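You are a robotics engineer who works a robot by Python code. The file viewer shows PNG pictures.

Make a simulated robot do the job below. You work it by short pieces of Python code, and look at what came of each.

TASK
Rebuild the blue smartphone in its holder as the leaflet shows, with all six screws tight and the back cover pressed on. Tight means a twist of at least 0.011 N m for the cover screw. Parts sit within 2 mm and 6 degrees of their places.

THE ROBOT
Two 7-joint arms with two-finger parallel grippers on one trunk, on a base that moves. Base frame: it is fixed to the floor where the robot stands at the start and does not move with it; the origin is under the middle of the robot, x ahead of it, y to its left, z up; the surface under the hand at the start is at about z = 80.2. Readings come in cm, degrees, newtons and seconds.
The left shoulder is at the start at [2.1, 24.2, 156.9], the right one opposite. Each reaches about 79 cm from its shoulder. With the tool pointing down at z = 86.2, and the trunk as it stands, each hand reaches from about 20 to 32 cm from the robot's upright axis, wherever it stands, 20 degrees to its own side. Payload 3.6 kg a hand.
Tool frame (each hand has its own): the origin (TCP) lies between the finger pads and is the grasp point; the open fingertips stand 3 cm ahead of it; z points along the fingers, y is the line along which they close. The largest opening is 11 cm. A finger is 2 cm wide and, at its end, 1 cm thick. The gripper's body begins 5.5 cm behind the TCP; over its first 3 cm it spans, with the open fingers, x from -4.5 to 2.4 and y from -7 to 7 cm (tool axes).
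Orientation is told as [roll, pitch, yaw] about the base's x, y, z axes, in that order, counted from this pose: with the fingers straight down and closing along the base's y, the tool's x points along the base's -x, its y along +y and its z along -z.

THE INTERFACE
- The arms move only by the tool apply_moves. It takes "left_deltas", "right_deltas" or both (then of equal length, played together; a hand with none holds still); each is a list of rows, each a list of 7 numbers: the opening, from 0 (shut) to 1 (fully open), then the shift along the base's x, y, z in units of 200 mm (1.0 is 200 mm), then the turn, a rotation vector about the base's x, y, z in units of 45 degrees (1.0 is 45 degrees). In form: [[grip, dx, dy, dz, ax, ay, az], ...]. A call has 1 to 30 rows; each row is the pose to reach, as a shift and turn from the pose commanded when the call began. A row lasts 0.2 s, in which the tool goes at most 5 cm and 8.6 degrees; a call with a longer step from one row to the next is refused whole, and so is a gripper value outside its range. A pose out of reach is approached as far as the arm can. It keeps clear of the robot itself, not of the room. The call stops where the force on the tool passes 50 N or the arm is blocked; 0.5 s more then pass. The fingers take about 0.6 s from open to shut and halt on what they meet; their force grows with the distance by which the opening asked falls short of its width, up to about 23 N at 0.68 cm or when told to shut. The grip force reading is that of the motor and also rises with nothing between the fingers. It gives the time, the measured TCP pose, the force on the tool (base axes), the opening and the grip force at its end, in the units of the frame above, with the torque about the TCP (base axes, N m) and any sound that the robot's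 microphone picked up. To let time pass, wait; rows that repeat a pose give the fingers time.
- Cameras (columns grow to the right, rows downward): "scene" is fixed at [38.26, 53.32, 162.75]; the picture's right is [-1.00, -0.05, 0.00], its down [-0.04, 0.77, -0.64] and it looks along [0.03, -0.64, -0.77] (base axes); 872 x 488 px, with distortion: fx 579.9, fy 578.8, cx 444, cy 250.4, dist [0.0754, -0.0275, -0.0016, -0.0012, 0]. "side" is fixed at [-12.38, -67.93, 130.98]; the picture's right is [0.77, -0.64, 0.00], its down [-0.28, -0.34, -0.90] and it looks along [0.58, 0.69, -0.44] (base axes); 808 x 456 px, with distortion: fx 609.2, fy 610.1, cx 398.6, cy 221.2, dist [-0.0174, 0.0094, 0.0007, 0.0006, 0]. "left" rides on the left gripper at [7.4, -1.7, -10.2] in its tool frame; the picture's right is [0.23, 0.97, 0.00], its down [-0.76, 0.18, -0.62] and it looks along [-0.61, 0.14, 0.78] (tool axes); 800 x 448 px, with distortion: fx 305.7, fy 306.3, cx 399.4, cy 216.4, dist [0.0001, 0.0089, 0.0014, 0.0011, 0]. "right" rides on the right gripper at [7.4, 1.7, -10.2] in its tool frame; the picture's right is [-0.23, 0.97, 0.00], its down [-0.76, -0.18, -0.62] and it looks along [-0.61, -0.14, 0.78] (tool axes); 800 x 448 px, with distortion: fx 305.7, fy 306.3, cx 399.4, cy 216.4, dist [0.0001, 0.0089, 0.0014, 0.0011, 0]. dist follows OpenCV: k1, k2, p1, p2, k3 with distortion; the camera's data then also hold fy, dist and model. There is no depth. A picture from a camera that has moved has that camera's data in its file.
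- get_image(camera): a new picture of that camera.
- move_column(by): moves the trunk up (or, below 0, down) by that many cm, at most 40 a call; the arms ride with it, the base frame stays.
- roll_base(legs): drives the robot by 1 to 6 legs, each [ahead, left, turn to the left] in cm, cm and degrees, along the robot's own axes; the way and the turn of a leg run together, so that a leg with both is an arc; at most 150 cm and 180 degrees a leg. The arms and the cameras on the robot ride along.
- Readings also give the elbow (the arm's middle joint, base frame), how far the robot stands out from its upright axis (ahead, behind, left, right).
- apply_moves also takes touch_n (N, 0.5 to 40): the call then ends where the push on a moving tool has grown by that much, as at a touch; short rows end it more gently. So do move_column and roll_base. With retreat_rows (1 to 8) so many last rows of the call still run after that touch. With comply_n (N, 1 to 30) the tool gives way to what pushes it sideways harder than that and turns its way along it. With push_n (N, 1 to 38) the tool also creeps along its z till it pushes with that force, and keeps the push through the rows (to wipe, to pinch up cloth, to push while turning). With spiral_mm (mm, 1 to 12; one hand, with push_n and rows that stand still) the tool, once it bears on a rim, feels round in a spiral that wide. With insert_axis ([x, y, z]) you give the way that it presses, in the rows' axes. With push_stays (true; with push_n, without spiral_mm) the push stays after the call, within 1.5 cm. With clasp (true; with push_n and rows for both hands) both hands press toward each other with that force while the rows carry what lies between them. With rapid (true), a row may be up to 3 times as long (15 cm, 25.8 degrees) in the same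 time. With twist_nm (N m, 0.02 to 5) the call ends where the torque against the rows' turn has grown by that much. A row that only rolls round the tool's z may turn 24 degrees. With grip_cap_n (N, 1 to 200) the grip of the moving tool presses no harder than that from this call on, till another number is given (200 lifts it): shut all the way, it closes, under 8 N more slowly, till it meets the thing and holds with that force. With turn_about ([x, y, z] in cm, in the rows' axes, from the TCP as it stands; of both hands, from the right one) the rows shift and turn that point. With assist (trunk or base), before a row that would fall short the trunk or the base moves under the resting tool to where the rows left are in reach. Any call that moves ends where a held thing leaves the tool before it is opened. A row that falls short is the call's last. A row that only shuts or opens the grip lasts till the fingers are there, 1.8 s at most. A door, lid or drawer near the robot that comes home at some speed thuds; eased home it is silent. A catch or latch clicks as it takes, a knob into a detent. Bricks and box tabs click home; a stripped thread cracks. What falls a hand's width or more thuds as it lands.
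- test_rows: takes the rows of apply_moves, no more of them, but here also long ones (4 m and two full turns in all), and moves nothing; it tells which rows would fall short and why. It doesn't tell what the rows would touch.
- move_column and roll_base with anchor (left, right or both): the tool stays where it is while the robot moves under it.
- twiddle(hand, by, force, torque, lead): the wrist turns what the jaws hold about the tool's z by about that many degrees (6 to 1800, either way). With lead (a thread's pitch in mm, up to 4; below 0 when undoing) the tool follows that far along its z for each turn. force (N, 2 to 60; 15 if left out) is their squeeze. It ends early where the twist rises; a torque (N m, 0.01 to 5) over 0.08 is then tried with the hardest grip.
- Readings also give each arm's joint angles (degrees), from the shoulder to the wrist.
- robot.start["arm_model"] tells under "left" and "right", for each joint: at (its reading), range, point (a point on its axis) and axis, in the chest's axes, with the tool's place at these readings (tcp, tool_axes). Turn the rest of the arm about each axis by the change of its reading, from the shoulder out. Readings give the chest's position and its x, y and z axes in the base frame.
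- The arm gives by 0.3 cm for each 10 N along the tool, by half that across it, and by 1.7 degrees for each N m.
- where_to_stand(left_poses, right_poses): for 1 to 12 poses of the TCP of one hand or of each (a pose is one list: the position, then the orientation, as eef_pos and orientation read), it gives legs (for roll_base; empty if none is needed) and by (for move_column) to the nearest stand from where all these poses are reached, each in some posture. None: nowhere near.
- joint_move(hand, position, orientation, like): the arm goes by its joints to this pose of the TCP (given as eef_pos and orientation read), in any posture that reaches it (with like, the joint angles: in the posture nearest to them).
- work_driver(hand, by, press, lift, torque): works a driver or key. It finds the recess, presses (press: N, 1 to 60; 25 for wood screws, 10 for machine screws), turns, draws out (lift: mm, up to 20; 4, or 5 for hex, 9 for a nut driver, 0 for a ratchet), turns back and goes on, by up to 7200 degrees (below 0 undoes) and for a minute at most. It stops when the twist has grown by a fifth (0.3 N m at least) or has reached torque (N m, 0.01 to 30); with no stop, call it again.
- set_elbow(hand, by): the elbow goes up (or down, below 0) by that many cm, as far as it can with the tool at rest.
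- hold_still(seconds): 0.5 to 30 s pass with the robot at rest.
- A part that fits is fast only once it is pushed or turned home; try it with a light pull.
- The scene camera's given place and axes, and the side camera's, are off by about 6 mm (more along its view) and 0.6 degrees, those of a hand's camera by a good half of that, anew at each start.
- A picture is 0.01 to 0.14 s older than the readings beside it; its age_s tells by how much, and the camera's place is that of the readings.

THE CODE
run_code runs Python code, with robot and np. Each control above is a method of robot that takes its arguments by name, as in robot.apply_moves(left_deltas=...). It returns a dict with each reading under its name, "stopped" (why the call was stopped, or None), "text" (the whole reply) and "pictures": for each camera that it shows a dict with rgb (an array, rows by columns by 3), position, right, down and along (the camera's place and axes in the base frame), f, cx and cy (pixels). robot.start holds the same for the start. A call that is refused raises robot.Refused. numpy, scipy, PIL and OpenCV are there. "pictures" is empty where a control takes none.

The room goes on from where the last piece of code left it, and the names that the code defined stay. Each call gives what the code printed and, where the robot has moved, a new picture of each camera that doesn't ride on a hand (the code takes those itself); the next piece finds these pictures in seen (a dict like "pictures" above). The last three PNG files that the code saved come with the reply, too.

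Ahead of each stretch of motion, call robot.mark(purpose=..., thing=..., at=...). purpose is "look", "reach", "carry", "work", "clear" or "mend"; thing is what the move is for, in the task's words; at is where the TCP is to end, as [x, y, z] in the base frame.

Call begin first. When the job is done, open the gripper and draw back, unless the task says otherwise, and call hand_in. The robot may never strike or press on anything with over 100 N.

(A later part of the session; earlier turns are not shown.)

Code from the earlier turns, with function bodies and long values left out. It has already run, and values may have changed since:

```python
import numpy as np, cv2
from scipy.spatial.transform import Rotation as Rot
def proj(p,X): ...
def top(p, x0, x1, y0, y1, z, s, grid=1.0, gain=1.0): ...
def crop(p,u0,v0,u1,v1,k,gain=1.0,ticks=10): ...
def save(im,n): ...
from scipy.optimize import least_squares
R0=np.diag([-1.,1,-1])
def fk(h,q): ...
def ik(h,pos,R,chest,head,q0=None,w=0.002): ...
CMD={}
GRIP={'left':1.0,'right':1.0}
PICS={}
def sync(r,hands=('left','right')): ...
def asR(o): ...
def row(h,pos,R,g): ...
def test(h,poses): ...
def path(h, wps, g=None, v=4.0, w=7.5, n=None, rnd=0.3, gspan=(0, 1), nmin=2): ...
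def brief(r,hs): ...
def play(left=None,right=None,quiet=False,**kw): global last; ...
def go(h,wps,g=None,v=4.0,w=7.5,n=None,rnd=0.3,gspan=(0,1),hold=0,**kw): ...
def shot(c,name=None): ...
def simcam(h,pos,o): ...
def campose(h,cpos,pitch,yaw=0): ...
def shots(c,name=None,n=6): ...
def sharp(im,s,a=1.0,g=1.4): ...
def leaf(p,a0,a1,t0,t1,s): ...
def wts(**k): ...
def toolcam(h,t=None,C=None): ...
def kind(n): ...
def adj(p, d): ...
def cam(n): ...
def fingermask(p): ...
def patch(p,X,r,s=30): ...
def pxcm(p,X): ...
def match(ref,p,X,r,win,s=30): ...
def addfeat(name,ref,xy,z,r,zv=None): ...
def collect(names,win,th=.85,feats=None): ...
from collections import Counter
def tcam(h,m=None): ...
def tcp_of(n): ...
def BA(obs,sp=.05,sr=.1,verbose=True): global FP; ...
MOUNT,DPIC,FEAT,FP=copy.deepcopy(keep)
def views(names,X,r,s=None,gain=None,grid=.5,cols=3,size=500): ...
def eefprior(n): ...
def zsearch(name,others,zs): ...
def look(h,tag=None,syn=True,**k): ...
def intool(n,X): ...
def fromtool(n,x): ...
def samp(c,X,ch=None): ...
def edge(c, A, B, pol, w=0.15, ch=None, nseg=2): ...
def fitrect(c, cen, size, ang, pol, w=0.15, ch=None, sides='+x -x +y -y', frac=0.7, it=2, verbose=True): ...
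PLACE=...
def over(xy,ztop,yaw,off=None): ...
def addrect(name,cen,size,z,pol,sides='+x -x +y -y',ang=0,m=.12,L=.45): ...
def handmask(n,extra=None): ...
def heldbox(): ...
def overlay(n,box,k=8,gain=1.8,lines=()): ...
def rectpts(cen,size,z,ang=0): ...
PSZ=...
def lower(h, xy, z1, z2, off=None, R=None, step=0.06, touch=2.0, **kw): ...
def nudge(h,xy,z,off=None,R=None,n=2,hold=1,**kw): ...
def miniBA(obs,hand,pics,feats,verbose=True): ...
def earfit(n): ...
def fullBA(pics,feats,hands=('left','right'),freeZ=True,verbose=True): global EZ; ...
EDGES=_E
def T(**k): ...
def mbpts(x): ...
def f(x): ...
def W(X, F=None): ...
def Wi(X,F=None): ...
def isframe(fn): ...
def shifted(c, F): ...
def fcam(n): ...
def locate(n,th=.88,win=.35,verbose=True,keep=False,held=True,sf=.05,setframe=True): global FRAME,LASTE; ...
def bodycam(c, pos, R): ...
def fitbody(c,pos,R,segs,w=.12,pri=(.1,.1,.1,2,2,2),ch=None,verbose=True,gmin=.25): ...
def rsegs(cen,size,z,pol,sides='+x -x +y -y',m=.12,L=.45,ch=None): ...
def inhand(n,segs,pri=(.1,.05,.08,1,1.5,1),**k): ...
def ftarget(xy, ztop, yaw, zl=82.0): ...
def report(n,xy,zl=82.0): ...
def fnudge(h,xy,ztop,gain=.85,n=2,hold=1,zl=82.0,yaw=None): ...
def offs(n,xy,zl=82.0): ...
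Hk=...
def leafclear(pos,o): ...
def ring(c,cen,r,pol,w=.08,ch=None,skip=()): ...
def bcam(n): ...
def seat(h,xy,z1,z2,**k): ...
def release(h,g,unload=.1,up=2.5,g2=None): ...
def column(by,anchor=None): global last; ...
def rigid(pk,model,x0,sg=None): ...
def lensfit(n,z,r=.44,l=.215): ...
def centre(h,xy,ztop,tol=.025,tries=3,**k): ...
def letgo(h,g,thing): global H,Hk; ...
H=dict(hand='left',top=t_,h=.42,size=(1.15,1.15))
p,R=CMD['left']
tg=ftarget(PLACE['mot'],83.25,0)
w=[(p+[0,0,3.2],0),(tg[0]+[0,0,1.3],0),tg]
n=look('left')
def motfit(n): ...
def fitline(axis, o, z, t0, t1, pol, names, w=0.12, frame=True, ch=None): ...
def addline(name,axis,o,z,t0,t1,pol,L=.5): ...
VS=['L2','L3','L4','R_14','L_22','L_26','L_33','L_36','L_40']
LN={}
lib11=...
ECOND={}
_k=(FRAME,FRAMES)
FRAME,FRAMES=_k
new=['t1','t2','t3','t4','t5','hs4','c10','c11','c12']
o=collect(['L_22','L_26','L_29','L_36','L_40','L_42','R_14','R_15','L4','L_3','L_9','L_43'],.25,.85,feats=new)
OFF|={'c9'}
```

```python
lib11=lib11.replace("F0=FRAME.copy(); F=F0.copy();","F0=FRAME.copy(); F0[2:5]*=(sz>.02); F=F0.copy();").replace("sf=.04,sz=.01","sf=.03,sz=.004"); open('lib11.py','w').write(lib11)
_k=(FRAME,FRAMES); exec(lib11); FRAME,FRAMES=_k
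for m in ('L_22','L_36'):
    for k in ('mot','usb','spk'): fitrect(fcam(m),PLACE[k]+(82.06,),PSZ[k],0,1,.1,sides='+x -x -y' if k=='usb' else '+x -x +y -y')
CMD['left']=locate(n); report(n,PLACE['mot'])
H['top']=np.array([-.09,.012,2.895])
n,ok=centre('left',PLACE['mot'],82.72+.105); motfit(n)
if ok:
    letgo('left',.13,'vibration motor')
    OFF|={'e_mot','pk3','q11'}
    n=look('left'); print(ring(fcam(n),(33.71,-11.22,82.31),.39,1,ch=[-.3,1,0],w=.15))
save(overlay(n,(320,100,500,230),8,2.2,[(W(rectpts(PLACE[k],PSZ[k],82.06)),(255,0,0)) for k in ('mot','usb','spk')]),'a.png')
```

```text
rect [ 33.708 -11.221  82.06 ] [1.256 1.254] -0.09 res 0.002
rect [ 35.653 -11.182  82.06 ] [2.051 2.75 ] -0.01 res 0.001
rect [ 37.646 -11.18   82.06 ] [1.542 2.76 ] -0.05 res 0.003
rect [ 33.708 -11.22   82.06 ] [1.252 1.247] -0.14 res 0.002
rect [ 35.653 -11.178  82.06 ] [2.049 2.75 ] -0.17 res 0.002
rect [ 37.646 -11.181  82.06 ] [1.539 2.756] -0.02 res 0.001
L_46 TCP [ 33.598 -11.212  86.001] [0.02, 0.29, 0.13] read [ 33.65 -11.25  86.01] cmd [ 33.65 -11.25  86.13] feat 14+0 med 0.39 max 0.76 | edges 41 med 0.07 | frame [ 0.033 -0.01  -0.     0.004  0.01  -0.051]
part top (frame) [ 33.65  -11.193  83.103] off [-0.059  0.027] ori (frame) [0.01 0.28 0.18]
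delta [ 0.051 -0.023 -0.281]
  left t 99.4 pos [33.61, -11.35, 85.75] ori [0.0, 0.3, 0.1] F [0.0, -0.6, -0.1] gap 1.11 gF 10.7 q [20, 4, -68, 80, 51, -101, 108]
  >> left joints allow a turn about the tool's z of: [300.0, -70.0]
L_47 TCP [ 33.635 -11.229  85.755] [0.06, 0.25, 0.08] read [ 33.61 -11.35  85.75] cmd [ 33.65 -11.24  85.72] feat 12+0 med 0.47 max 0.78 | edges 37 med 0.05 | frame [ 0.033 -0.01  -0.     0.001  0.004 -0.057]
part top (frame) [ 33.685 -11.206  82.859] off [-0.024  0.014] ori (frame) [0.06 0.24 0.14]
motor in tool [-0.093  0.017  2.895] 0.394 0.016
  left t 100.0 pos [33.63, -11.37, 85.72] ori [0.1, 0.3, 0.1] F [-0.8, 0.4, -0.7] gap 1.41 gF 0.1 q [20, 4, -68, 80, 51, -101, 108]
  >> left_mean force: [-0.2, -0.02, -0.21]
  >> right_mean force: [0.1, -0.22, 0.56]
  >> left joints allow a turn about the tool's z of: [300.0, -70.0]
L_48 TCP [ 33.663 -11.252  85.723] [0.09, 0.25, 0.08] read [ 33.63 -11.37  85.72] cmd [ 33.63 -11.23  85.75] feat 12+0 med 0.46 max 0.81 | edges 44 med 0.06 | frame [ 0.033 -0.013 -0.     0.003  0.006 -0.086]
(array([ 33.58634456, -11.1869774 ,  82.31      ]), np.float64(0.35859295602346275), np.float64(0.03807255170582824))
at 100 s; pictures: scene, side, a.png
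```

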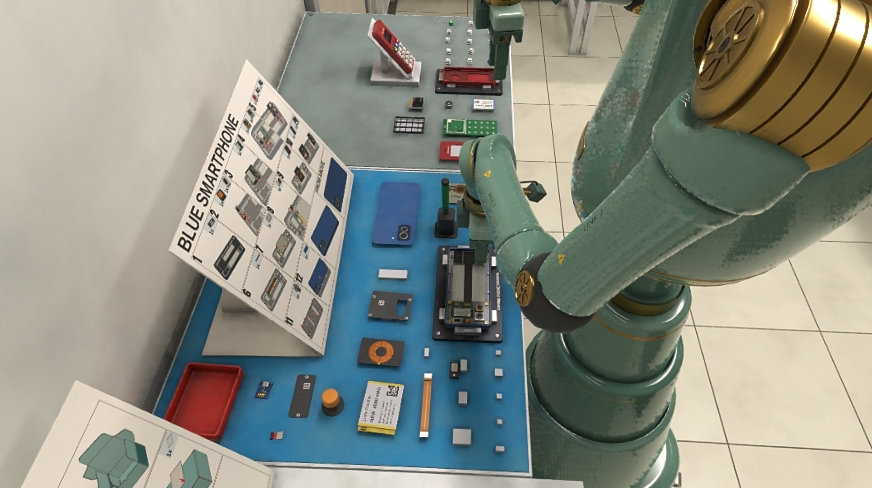

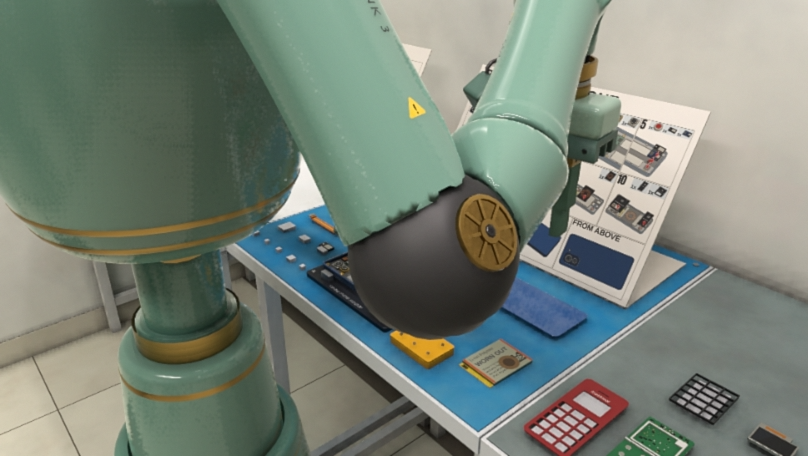

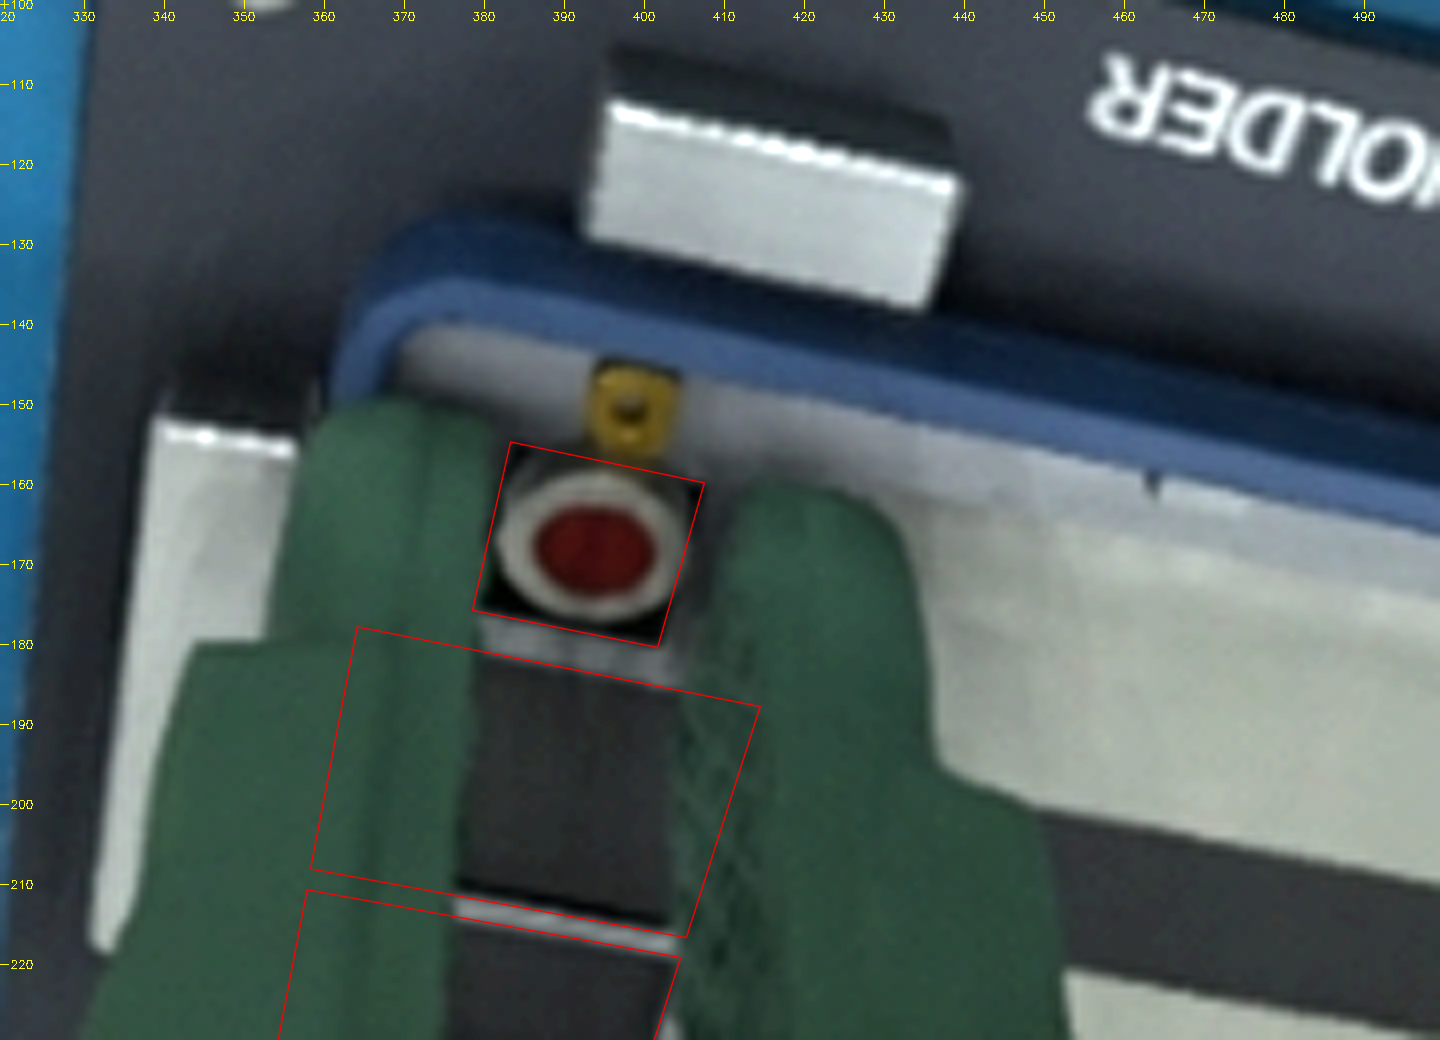

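```python
import inspect, glob
import re
ALLSRC={}
for f in sorted(glob.glob('lib*.py'),key=lambda s:int(re.sub(r'\D','',s) or 0)):
    s=open(f).read()
    for m in re.finditer(r'^def (\w+)\(.*?(?=^\S)',s+'\nX',re.S|re.M): ALLSRC[m.group(1)]=m.group(0)
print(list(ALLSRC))
def src(*ns):
    for n in ns: print(ALLSRC.get(n,'?? '+n))
src('go','path','play','test','column','look','ftarget','report','offs','fnudge','centre','seat','letgo','release')
```

```text
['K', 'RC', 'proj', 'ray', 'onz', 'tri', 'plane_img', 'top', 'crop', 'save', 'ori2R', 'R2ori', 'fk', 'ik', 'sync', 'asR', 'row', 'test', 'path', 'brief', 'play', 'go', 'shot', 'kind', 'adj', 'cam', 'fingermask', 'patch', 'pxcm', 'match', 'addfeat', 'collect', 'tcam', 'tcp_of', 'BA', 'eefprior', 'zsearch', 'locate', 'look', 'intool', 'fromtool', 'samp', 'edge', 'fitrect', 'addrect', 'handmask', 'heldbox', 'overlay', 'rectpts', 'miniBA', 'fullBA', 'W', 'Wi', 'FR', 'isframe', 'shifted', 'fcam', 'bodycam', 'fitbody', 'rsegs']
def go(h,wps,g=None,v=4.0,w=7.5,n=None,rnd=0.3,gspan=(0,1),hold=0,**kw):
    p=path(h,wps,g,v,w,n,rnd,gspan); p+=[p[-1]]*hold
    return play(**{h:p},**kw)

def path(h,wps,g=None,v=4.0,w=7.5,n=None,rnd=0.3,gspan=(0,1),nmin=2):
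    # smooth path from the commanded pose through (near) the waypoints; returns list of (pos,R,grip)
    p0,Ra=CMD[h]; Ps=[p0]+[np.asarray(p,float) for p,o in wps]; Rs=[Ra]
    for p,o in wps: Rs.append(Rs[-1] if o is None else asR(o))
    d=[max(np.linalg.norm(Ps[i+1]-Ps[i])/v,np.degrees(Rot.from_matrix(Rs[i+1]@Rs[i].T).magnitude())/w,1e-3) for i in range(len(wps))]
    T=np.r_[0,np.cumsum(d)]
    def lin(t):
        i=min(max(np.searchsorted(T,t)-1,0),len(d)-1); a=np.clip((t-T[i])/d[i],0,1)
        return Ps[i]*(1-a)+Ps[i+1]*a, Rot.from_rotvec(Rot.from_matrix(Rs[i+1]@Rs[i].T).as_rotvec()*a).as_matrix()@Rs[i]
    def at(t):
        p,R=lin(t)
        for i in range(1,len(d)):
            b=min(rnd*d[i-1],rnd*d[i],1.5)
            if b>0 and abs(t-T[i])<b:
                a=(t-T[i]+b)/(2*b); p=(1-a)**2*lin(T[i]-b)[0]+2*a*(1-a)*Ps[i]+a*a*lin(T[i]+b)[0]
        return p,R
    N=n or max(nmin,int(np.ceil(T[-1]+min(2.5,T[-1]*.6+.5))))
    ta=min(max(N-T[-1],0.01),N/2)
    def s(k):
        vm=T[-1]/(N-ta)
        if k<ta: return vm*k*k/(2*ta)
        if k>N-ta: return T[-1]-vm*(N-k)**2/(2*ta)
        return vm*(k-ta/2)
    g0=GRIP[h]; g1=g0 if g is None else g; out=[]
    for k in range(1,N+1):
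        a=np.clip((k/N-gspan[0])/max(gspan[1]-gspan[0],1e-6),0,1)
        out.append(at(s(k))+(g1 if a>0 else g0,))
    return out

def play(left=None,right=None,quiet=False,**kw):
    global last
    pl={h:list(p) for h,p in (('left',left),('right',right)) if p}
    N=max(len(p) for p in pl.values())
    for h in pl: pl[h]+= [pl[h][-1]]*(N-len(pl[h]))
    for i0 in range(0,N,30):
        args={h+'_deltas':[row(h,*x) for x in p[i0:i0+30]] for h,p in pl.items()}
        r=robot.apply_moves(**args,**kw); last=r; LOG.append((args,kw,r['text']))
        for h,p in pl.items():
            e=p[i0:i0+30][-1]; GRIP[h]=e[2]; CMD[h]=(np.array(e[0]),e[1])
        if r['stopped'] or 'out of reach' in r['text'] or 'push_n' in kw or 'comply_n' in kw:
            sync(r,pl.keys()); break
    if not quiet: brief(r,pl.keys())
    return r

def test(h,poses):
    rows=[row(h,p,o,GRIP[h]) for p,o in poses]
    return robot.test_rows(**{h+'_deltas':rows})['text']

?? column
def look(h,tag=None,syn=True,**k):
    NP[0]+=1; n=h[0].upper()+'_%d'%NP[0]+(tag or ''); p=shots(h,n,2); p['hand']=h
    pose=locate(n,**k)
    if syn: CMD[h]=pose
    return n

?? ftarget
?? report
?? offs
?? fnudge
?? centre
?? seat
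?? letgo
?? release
at 100 s; pictures: none, as the robot has not moved
```

```python
src('crop','top','views','save','shots','T','ring','inhand','rigid','bcam','intool','fromtool','addfeat','leafclear','leaf','onz','wts','cam','tcp_of')
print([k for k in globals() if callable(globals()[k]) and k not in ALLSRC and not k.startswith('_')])
print(list(PICS)); print(OFF); print(list(FEAT)); print(list(EDGES))
```

```text
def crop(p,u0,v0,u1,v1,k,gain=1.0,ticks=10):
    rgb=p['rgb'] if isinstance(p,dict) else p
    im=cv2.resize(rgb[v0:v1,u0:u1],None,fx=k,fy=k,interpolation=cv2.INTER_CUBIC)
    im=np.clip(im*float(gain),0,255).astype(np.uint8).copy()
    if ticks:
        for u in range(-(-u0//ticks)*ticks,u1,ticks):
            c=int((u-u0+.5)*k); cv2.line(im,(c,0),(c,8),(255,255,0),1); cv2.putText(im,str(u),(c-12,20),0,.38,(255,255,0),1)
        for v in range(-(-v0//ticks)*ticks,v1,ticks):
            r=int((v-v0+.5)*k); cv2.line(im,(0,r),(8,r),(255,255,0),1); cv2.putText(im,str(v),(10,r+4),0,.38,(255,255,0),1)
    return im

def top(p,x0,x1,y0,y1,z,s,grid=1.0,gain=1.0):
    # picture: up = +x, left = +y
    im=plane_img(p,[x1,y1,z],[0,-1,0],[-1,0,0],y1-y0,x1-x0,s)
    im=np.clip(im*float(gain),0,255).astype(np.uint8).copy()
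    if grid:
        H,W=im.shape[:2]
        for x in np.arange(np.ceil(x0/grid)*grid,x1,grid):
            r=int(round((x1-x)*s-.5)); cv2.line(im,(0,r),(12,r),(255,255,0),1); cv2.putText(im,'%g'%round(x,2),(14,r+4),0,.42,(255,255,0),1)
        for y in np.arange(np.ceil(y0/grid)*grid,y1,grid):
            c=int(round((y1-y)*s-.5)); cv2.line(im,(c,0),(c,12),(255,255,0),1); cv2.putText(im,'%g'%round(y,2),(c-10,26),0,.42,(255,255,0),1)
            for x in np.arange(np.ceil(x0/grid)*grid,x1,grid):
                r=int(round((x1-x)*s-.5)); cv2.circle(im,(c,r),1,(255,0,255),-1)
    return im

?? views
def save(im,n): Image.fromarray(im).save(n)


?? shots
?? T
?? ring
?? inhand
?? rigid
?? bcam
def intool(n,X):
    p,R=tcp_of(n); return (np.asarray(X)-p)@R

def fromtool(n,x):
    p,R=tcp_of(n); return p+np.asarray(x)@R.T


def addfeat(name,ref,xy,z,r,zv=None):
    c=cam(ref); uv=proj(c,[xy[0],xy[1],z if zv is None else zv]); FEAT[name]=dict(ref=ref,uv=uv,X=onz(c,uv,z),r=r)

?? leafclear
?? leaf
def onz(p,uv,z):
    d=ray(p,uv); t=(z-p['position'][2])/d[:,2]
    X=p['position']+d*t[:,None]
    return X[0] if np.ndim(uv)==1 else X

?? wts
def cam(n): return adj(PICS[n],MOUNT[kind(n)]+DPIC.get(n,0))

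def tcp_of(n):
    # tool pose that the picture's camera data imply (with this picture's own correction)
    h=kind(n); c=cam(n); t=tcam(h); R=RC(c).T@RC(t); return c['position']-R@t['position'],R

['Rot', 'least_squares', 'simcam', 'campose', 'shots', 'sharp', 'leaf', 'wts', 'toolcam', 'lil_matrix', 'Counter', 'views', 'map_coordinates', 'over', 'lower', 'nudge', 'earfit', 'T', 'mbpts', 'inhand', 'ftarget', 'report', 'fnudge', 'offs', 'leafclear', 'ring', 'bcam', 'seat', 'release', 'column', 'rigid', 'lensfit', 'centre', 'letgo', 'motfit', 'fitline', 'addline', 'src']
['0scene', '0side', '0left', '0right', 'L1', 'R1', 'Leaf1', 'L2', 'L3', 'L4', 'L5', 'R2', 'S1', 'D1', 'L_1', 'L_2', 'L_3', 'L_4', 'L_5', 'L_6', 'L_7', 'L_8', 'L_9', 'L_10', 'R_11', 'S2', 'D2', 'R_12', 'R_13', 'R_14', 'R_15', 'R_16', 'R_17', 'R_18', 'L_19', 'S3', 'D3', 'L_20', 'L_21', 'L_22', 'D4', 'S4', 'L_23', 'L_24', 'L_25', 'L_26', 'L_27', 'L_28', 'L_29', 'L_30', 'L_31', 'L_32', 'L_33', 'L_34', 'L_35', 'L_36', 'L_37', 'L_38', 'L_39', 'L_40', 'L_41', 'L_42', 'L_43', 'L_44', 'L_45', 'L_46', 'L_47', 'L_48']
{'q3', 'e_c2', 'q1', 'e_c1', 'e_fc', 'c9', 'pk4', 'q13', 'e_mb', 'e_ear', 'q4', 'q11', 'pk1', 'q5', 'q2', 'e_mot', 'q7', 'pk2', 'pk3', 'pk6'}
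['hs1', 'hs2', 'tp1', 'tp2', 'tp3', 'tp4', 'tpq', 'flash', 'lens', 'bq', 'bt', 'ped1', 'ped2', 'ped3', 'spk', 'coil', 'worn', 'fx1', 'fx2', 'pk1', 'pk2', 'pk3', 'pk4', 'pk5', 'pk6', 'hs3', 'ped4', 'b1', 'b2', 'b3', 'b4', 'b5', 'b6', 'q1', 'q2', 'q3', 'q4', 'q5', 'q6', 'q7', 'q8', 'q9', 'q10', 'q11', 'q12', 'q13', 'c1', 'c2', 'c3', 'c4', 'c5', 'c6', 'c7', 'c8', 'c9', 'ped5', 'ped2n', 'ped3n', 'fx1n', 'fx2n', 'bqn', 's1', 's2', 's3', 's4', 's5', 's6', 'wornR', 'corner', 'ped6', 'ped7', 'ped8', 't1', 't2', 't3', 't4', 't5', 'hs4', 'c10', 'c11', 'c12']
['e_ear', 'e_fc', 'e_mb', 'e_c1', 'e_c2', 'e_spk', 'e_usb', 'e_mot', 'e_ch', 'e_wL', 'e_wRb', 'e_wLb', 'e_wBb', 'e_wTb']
at 100 s; pictures: none, as the robot has not moved
```

```python
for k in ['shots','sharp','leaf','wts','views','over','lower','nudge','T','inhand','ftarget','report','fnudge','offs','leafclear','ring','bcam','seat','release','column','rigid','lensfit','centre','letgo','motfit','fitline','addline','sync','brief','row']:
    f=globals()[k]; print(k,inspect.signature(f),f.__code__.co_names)
print(CMD['left'][0],GRIP,FRAME)
n='L_48'; c=fcam(n); uv=proj(c,[33.7,-11.2,82.2]); print(uv,c['position'])
u,v=uv.astype(int)
save(crop(PICS[n],u-50,v-40,u+50,v+40,10,gain=1.8),'a.png')
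save(crop(PICS['L_47'],u-50,v-40,u+50,v+50,10,gain=1.8),'b.png')
save(np.clip(PICS[n]['rgb']*1.8,0,255).astype(np.uint8),'c.png')
```

```text
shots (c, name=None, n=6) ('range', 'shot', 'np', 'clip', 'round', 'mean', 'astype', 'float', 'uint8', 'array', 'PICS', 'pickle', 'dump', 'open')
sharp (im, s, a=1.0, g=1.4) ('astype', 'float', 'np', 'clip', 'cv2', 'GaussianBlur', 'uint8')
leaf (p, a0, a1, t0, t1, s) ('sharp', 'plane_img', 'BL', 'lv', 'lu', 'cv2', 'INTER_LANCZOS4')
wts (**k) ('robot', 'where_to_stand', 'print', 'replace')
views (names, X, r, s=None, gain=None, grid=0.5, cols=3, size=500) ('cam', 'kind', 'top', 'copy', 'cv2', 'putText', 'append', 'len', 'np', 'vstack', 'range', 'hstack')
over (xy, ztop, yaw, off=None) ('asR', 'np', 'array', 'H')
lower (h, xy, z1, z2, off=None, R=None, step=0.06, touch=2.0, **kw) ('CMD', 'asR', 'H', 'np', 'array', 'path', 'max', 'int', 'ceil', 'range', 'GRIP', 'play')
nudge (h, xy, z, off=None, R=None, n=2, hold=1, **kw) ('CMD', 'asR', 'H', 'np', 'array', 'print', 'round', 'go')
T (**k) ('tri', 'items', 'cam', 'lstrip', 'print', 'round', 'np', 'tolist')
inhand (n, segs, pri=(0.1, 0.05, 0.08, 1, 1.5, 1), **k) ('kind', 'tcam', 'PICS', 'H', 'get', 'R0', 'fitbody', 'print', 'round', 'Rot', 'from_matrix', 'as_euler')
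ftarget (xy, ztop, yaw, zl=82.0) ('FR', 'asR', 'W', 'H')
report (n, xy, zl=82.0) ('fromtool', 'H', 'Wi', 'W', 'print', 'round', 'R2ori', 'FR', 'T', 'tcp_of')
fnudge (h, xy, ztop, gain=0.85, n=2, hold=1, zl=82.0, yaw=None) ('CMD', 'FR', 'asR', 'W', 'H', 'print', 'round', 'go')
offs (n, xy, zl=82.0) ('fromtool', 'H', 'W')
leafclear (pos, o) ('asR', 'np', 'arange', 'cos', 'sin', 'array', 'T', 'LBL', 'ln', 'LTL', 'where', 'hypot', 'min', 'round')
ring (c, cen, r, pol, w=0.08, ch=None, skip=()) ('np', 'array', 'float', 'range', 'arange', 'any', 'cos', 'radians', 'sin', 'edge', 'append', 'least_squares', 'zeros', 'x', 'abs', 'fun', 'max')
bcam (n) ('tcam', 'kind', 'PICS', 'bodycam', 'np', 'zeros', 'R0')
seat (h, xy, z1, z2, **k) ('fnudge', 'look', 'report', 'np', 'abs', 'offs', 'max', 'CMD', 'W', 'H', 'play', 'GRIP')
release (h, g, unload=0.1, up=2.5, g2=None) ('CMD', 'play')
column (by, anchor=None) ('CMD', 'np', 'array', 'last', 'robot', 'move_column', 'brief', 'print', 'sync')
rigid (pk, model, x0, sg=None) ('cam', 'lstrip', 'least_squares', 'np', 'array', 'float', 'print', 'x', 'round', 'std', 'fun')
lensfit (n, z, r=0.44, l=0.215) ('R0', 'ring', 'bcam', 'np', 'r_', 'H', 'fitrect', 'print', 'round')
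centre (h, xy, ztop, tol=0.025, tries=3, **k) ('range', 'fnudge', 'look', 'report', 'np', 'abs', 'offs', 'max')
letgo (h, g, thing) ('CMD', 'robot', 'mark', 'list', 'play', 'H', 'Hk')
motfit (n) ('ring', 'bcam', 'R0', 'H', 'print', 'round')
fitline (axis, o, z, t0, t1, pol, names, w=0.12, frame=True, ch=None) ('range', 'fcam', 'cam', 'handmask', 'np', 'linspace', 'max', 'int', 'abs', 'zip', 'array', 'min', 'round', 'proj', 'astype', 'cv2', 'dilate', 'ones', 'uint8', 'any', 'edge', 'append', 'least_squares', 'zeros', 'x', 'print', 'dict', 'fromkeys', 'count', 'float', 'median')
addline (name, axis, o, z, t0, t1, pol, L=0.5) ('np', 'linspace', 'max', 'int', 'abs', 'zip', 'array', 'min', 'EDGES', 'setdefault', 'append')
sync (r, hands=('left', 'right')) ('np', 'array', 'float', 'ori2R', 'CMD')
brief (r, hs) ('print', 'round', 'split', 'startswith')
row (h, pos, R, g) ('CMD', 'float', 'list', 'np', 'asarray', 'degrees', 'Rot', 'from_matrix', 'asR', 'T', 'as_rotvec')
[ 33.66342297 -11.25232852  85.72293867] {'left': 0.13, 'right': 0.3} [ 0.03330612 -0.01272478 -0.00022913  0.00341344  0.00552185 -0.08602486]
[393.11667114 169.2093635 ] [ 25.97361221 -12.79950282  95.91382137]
at 100 s; pictures: a.png, b.png, c.png
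```

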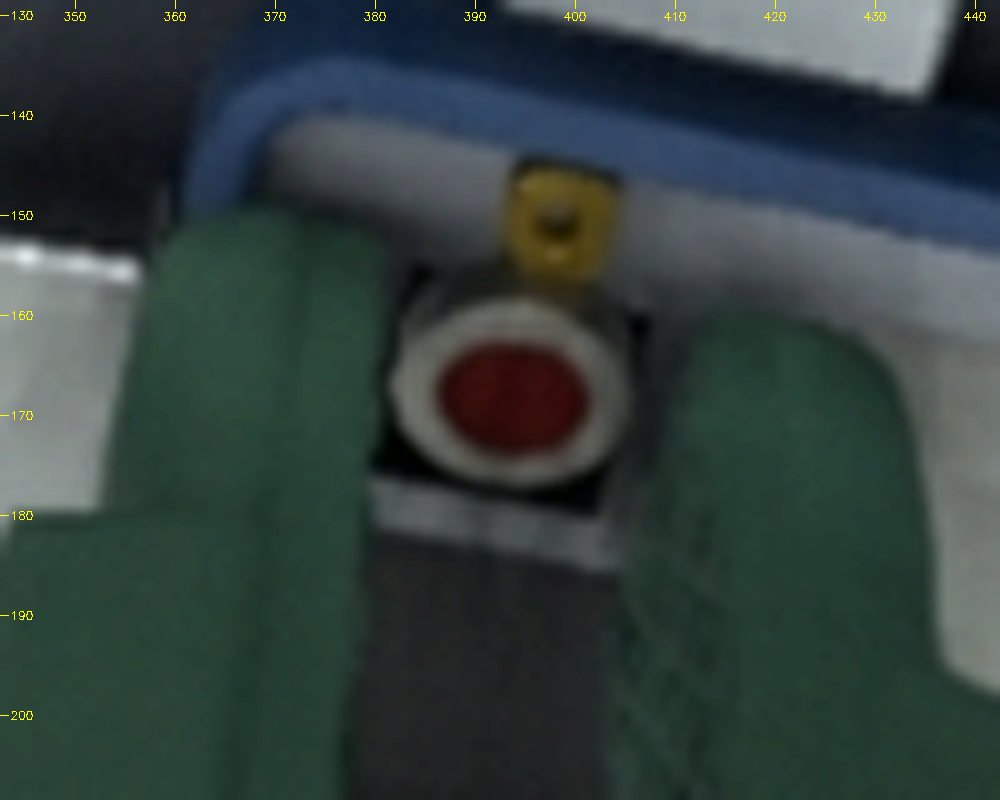

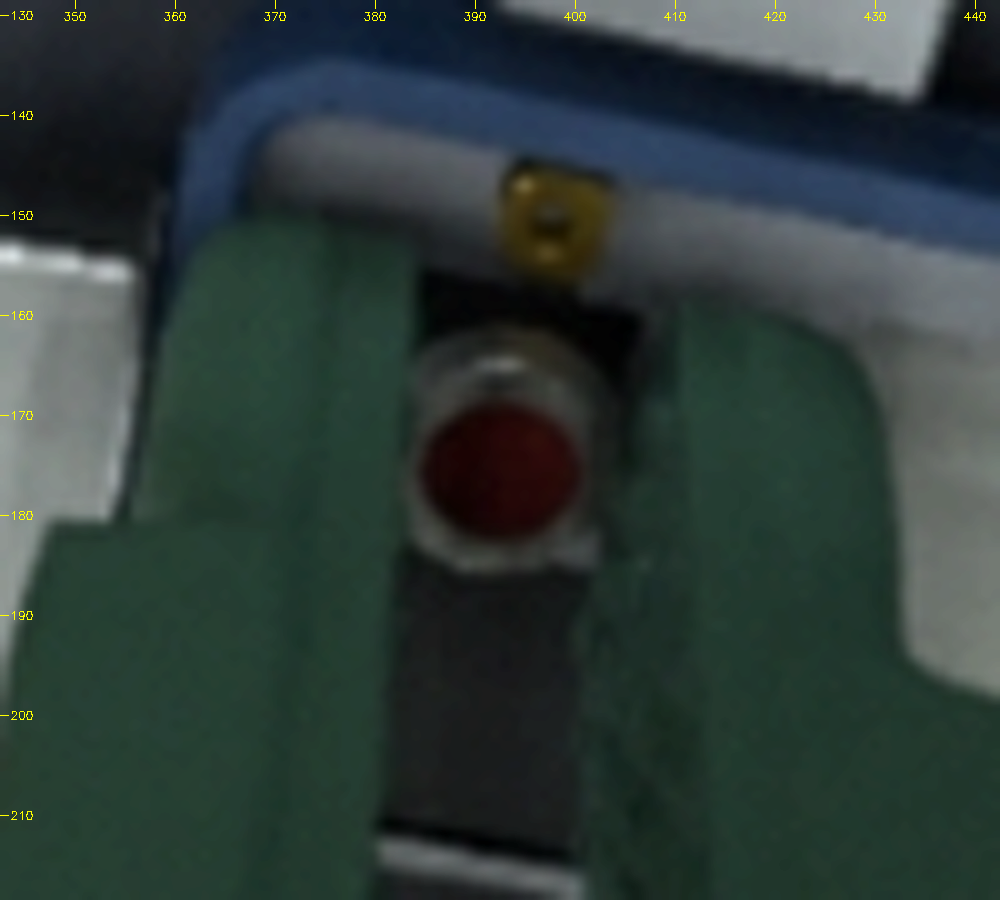

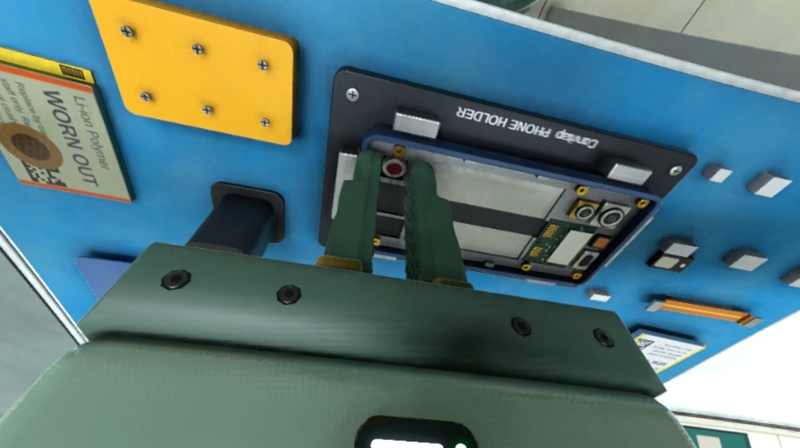

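```python
def csegs(r,z,pol,a0=0,a1=360,n=12,ch=None):
    out=[]
    for a in np.linspace(a0,a1,n,endpoint=False)+(a1-a0)/n/2:
        nn=np.array([np.cos(np.radians(a)),np.sin(np.radians(a)),0]); d=np.array([nn[1],-nn[0],0]); m=nn*r+[0,0,z]
        out.append((m-d*.05,m+d*.05,pol)+((ch,) if ch is not None else ()))
    return out
print(Hk)
print(ring(bcam('L_47'),R0.T@Hk['top'] if False else (Hk['top']@R0),.39,1) )
c=fcam('L_48')
segs=csegs(.385,0,1,ch=1)+csegs(.575,0,-1,-60,60,5)
p,R=fitbody(c,[33.62,-11.2,82.38],Rot.from_euler('y',8,degrees=True).as_matrix(),segs,pri=(.2,.2,.03,10,10,1))
print(p,Rot.from_matrix(R).as_rotvec(degrees=True))
circ=lambda r,z:[p+R@[r*np.cos(a),r*np.sin(a),z] for a in np.linspace(0,2*np.pi,40)]
save(overlay('L_48',np.array([363,140,423,195]),16,lines=[(W(np.array(circ(.385,0))),(0,255,255)),(W(np.array(circ(.575,0))),(0,255,0)),(W(np.array(circ(.575,-.42))),(255,0,255)),(W(np.array(rectpts(PLACE['mot'],(1.25,1.25),82.06))),(255,255,0))]),'a.png')
```

```text
{'hand': 'left', 'top': array([-0.09 ,  0.012,  2.895]), 'h': 0.42, 'size': (1.15, 1.15)}
(array([ 0.09357859,  0.01756583, -2.895     ]), np.float64(0.3956750134238924), np.float64(0.02193979301984664))
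Traceback (most recent call last):
  File "code87", line 11, in <module>
    p,R=fitbody(c,[33.62,-11.2,82.38],Rot.from_euler('y',8,degrees=True).as_matrix(),segs,pri=(.2,.2,.03,10,10,1))
        ~~~~~~~^^^^^^^^^^^^^^^^^^^^^^^^^^^^^^^^^^^^^^^^^^^^^^^^^^^^^^^^^^^^^^^^^^^^^^^^^^^^^^^^^^^^^^^^^^^^^^^^^^^
ValueError: matmul: Input operand 1 does not have enough dimensions (has 0, gufunc core with signature (n?,k),(k,m?)->(n?,m?) requires 1)
at 100 s; pictures: none, as the robot has not moved
```

```python
src('samp','edge')
segs=csegs(.395,0,1,ch=np.array([0,1.,0]))+csegs(.575,0,-1,-60,60,5)
p,R=fitbody(c,[33.62,-11.2,82.38],Rot.from_euler('y',8,degrees=True).as_matrix(),segs,pri=(.2,.2,.03,10,10,1))
print(p,Rot.from_matrix(R).as_rotvec(degrees=True))
circ=lambda r,z:[p+R@[r*np.cos(a),r*np.sin(a),z] for a in np.linspace(0,2*np.pi,40)]
save(overlay('L_48',np.array([363,140,423,195]),16,lines=[(W(np.array(circ(.395,0))),(0,255,255)),(W(np.array(circ(.575,0))),(0,255,0)),(W(np.array(circ(.575,-.42))),(255,0,255)),(W(np.array(rectpts(PLACE['mot'],(1.25,1.25),82.06))),(255,255,0))]),'a.png')
```

```text
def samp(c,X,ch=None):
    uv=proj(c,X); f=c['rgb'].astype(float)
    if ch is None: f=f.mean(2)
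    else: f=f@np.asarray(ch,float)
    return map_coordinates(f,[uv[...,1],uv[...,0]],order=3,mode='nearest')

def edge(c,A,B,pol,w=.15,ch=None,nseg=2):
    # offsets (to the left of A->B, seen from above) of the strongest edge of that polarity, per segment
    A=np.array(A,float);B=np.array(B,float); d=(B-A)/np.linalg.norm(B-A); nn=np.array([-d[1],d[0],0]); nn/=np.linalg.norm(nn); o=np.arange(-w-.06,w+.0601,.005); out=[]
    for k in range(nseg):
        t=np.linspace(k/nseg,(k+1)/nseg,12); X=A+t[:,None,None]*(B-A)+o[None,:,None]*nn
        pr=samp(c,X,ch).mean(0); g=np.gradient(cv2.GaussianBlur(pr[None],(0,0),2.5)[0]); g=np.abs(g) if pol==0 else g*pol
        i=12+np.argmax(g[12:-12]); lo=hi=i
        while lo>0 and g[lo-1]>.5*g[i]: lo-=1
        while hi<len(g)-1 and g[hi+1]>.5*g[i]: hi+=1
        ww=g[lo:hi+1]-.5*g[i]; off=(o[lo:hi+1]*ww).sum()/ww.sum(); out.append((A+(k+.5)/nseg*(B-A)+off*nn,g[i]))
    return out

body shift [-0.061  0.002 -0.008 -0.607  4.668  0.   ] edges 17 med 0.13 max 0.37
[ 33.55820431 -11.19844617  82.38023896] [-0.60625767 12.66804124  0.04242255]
at 100 s; pictures: a.png
```

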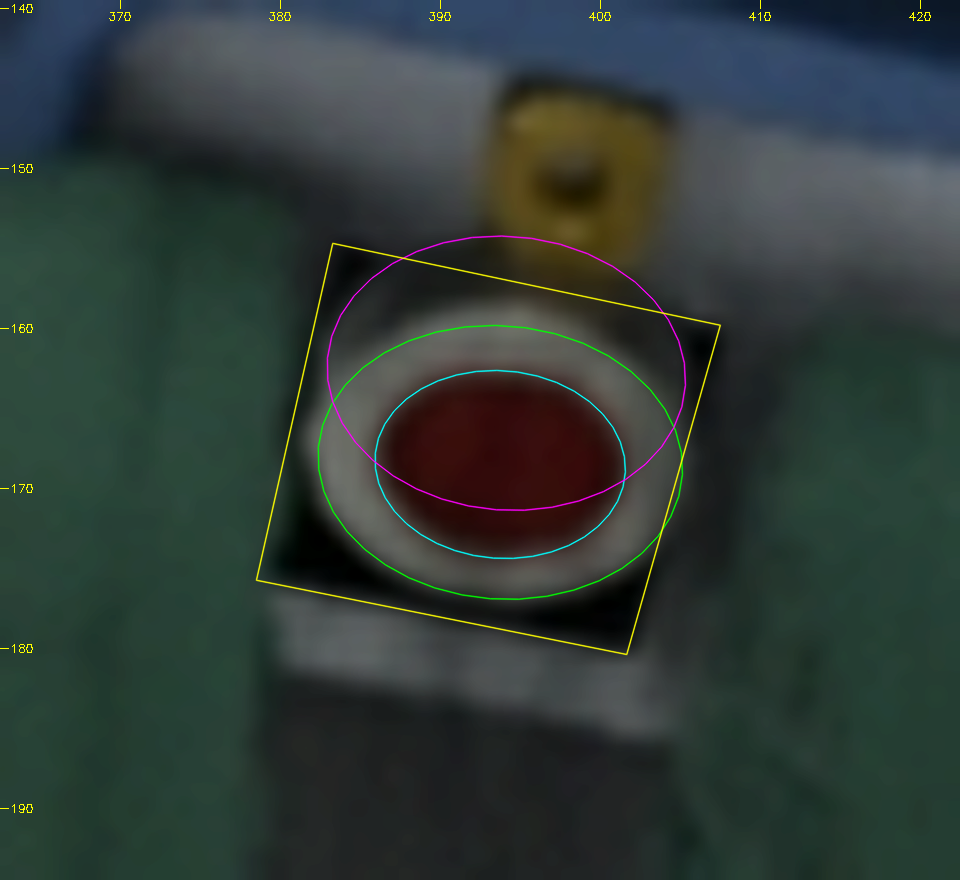

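```python
h='left'; Rc=CMD[h][1]
robot.mark(purpose='mend',thing='vibration motor',at=[33.95,-11.22,85.34])
p0=CMD[h][0].copy()
rows=[(p0,Rc,0.0),([33.66,-11.22,85.62],Rc,0.0),([33.66,-11.22,85.5],Rc,0.0),([33.66,-11.22,85.4],Rc,0.0),([33.66,-11.22,85.4],Rc,0.0),([33.66,-11.22,85.4],Rc,0.0)]
r=play(left=rows); print(r['text'])
```

```text
left t 102.0 pos [33.63, -11.32, 85.49] ori [0.1, 0.3, 0.1] F [-0.8, 0.2, 2.2] gap 0.0 gF 1.9 q [20, 4, -68, 80, 51, -101, 108]
  >> left_mean force: [-0.42, 0.1, 2.73]
  >> right_mean force: [0.08, 0.3, -0.68]
  >> left joints allow a turn about the tool's z of: [300.0, -70.0]
time_s: 102.0
left_eef_pos: [33.63, -11.32, 85.49]
left_orientation: [0.1, 0.3, 0.1]
left_force: [-0.8, 0.2, 2.2]
left_mean force: [-0.42, 0.1, 2.73]
left_ft_torque: [0.01, 0.02, 0.03]
left_finger_gap: 0.0
left_grip_force: 1.9
left_joint angles: [20.4, 4.2, -68.3, 79.7, 50.7, -100.7, 108.0]
left_elbow: [26.29, 16.0, 110.67]
right_eef_pos: [32.13, -36.05, 106.96]
right_orientation: [0.2, 0.3, 10.2]
right_force: [-0.3, -0.2, -1.1]
right_mean force: [0.08, 0.3, -0.68]
right_ft_torque: [-0.02, 0.02, -0.02]
right_finger_gap: 3.32
right_grip_force: 0.0
right_joint angles: [9.2, 35.4, -18.6, 129.1, 148.3, 163.4, 124.1]
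right_elbow: [7.74, -46.77, 114.76]
left joints allow a turn about the tool's z of: [300.0, -70.0]
trunk travel left (down, up): [-51.2, 25.2]
robot x, y, heading: [7.84, -4.17, -12.1]
stands out: [36.4, 31.4, 30.7, 48.9]
chest position: [8.33, -4.58, 139.9]
chest axes: [[0.9774, -0.2102, -0.0243], [0.2102, 0.9776, 0.0001], [0.0237, -0.0052, 0.9997]]
at 102 s; pictures: scene, side
```

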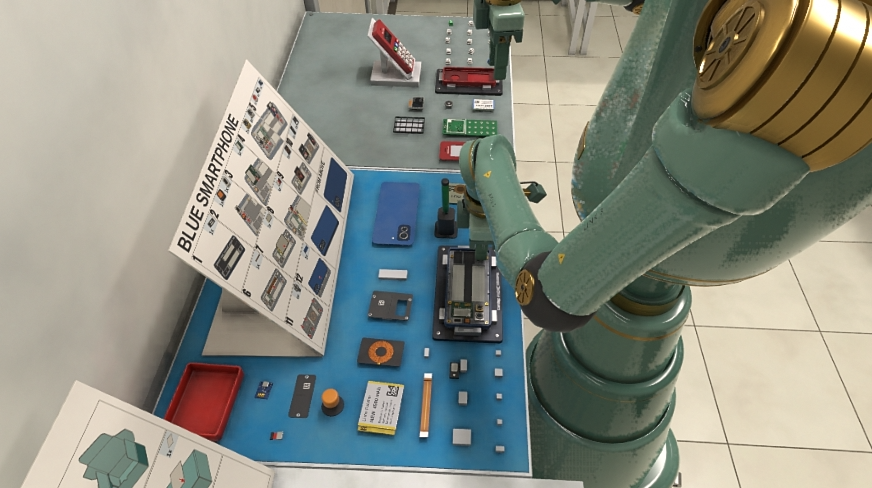

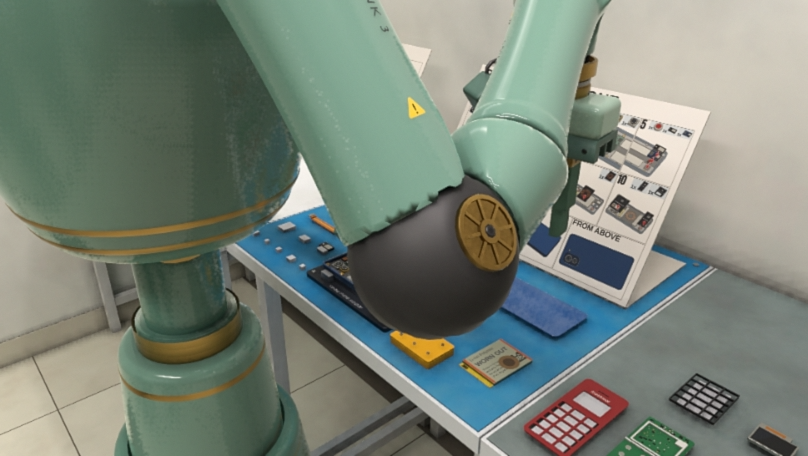

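```python
rows=[([33.66+.08*i,-11.22,85.4-.012*i],Rc,0.0) for i in range(1,5)]+[([33.98,-11.22,85.33],Rc,0.0)]*3
r=play(left=rows)
```

```text
left t 103.5 pos [34.08, -11.33, 85.32] ori [0.1, 0.3, 0.1] F [0.0, 0.5, 0.8] gap 0.0 gF 1.3 q [21, 4, -68, 79, 51, -100, 107]
  >> left_mean force: [-0.02, 0.02, 0.09]
  >> right_mean force: [0.16, 0.2, 0.25]
  >> left joints allow a turn about the tool's z of: [300.0, -70.0]
at 104 s; pictures: scene, side
```

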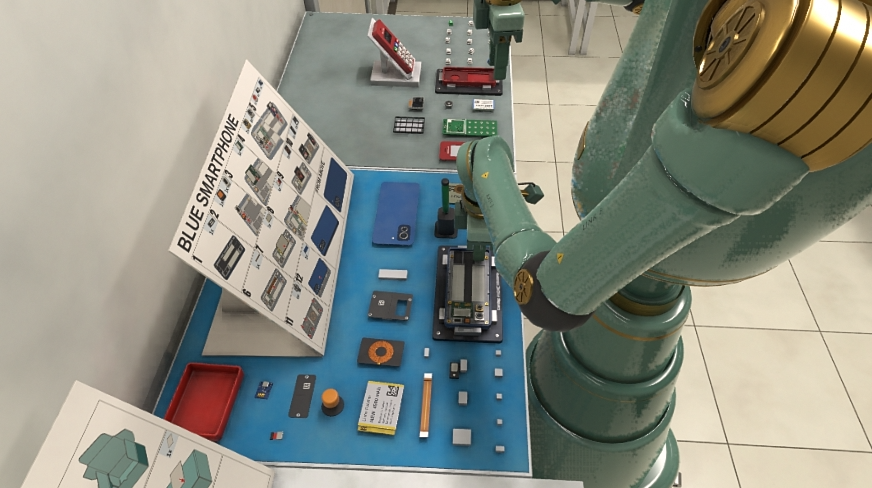

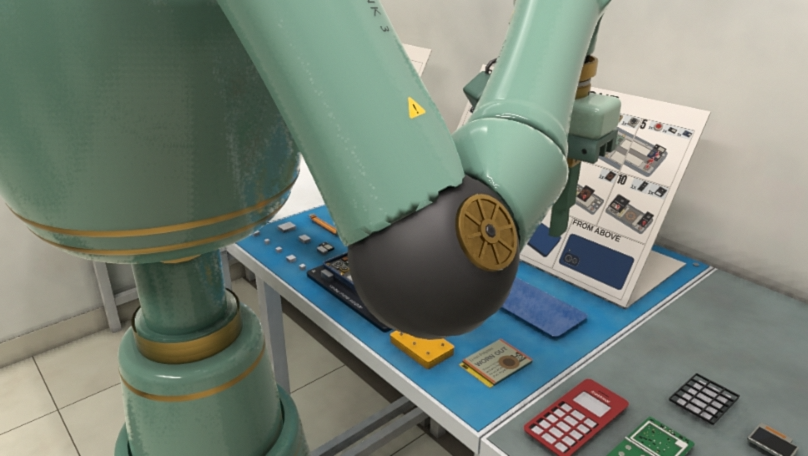

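```python
best=[]
for n in PICS:
    if n[:2] in('L_','R_') and n in DPIC:
        c=cam(n); X=np.array([37.63,10.1,80.57]); uv=proj(c,X)
        if 10<uv[0]<790 and 10<uv[1]<440 and (X-c['position'])@c['along']>0:
            m=handmask(n)
            if not m[int(uv[1]),int(uv[0])]: best.append((round(pxcm(c,X),1),n))
best.sort(reverse=True); print(best[:14])
save(views([b[1] for b in best[:6]],[37.2,10.0,80.57],2.5),'a.png')
```

```text
[(np.float64(14.4), 'L_22'), (np.float64(14.2), 'L_25'), (np.float64(14.2), 'L_24'), (np.float64(14.1), 'L_23'), (np.float64(13.5), 'L_44'), (np.float64(13.4), 'L_45'), (np.float64(13.1), 'L_35'), (np.float64(13.0), 'L_34'), (np.float64(12.9), 'L_42'), (np.float64(12.9), 'L_41'), (np.float64(12.9), 'L_33'), (np.float64(12.8), 'L_43'), (np.float64(12.8), 'L_40'), (np.float64(12.3), 'L_36')]
at 104 s; pictures: a.png
```

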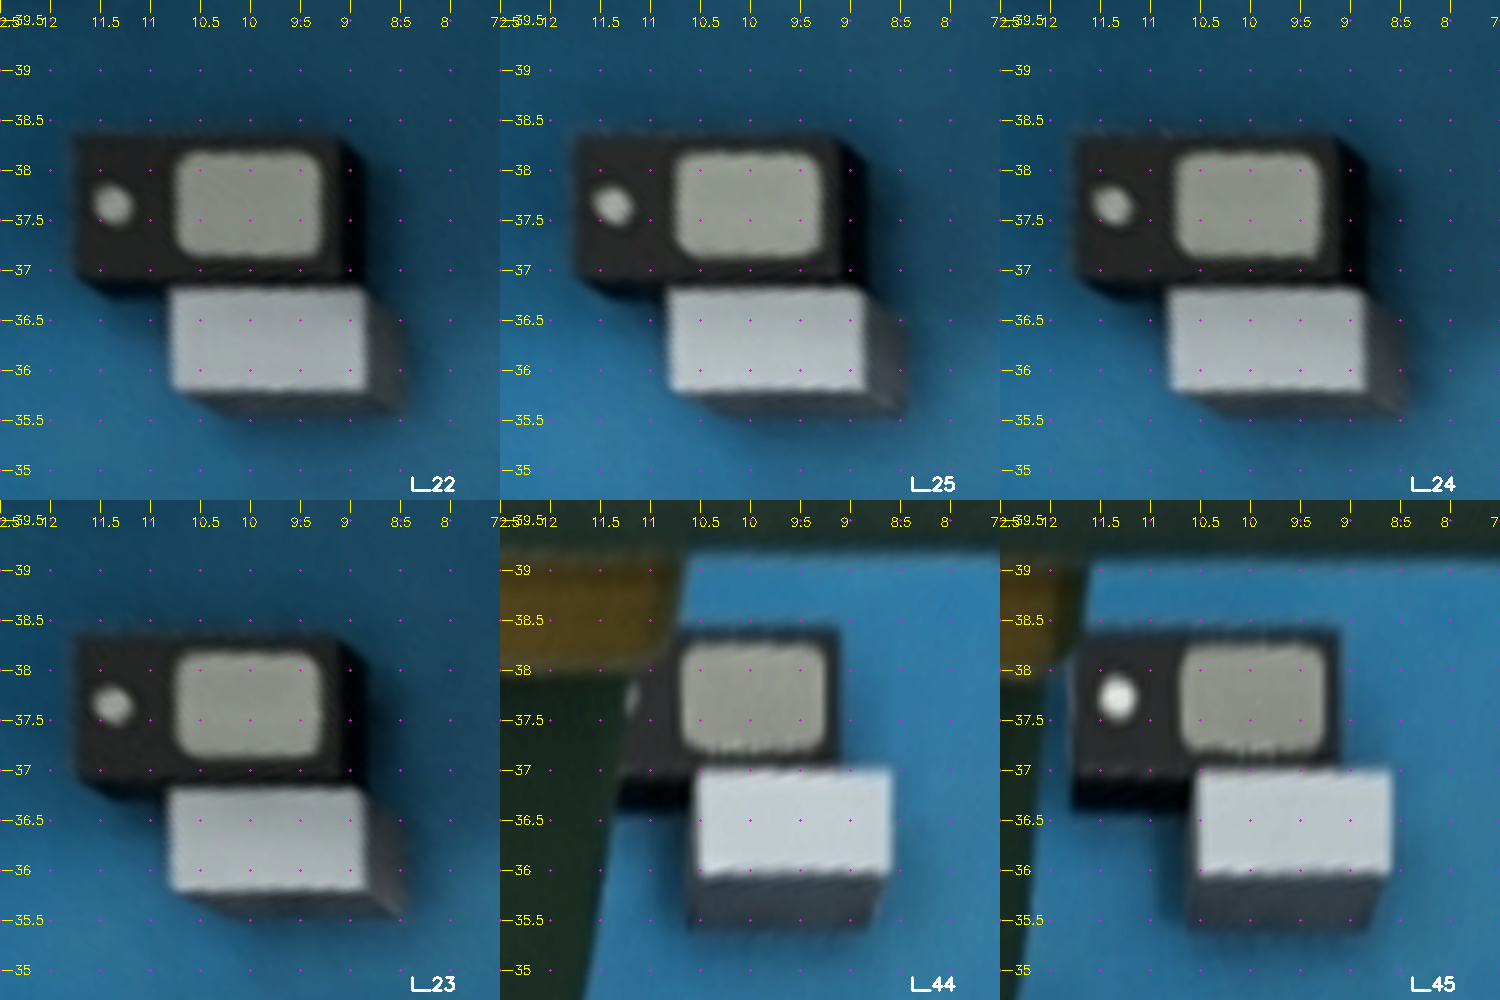

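```python
robot.mark(purpose='reach',thing='speaker',at=[37.9,10.43,83.42])
print(test('left',[([37.9,10.43,85],0),([37.9,10.43,83.4],0)]))
r=go('left',[([34.1,-11.1,88.2],0),([37.9,9.6,88.0],0),([37.9,10.43,84.6],0)],g=.32,gspan=(.2,.7),hold=1)
n=look('left')
save(views([n],[37.4,10.3,80.6],2.5,size=900,cols=1),'a.png')
save(np.clip(PICS[n]['rgb']*1.8,0,255).astype(np.uint8),'b.png')
```

```text
every row is in reach
  left t 105.9 pos [38.05, 10.3, 84.46] ori [0.0, -0.1, 0.0] F [-0.5, 0.1, 0.8] gap 3.51 gF 0.1 q [13, 38, -60, 99, 55, -86, 91]
  >> left joints allow a turn about the tool's z of: [300.0, -120.0]
L_49 TCP [38.018 10.366 84.5  ] [0.05, -0.11, -0.0] read [38.05 10.3  84.46] cmd [37.9  10.43 84.6 ] feat 14+0 med 0.37 max 1.37 | edges 18 med 0.05 | frame [ 0.038 -0.013 -0.    -0.001  0.015 -0.07 ]
at 106 s; pictures: scene, side, a.png, b.png
```

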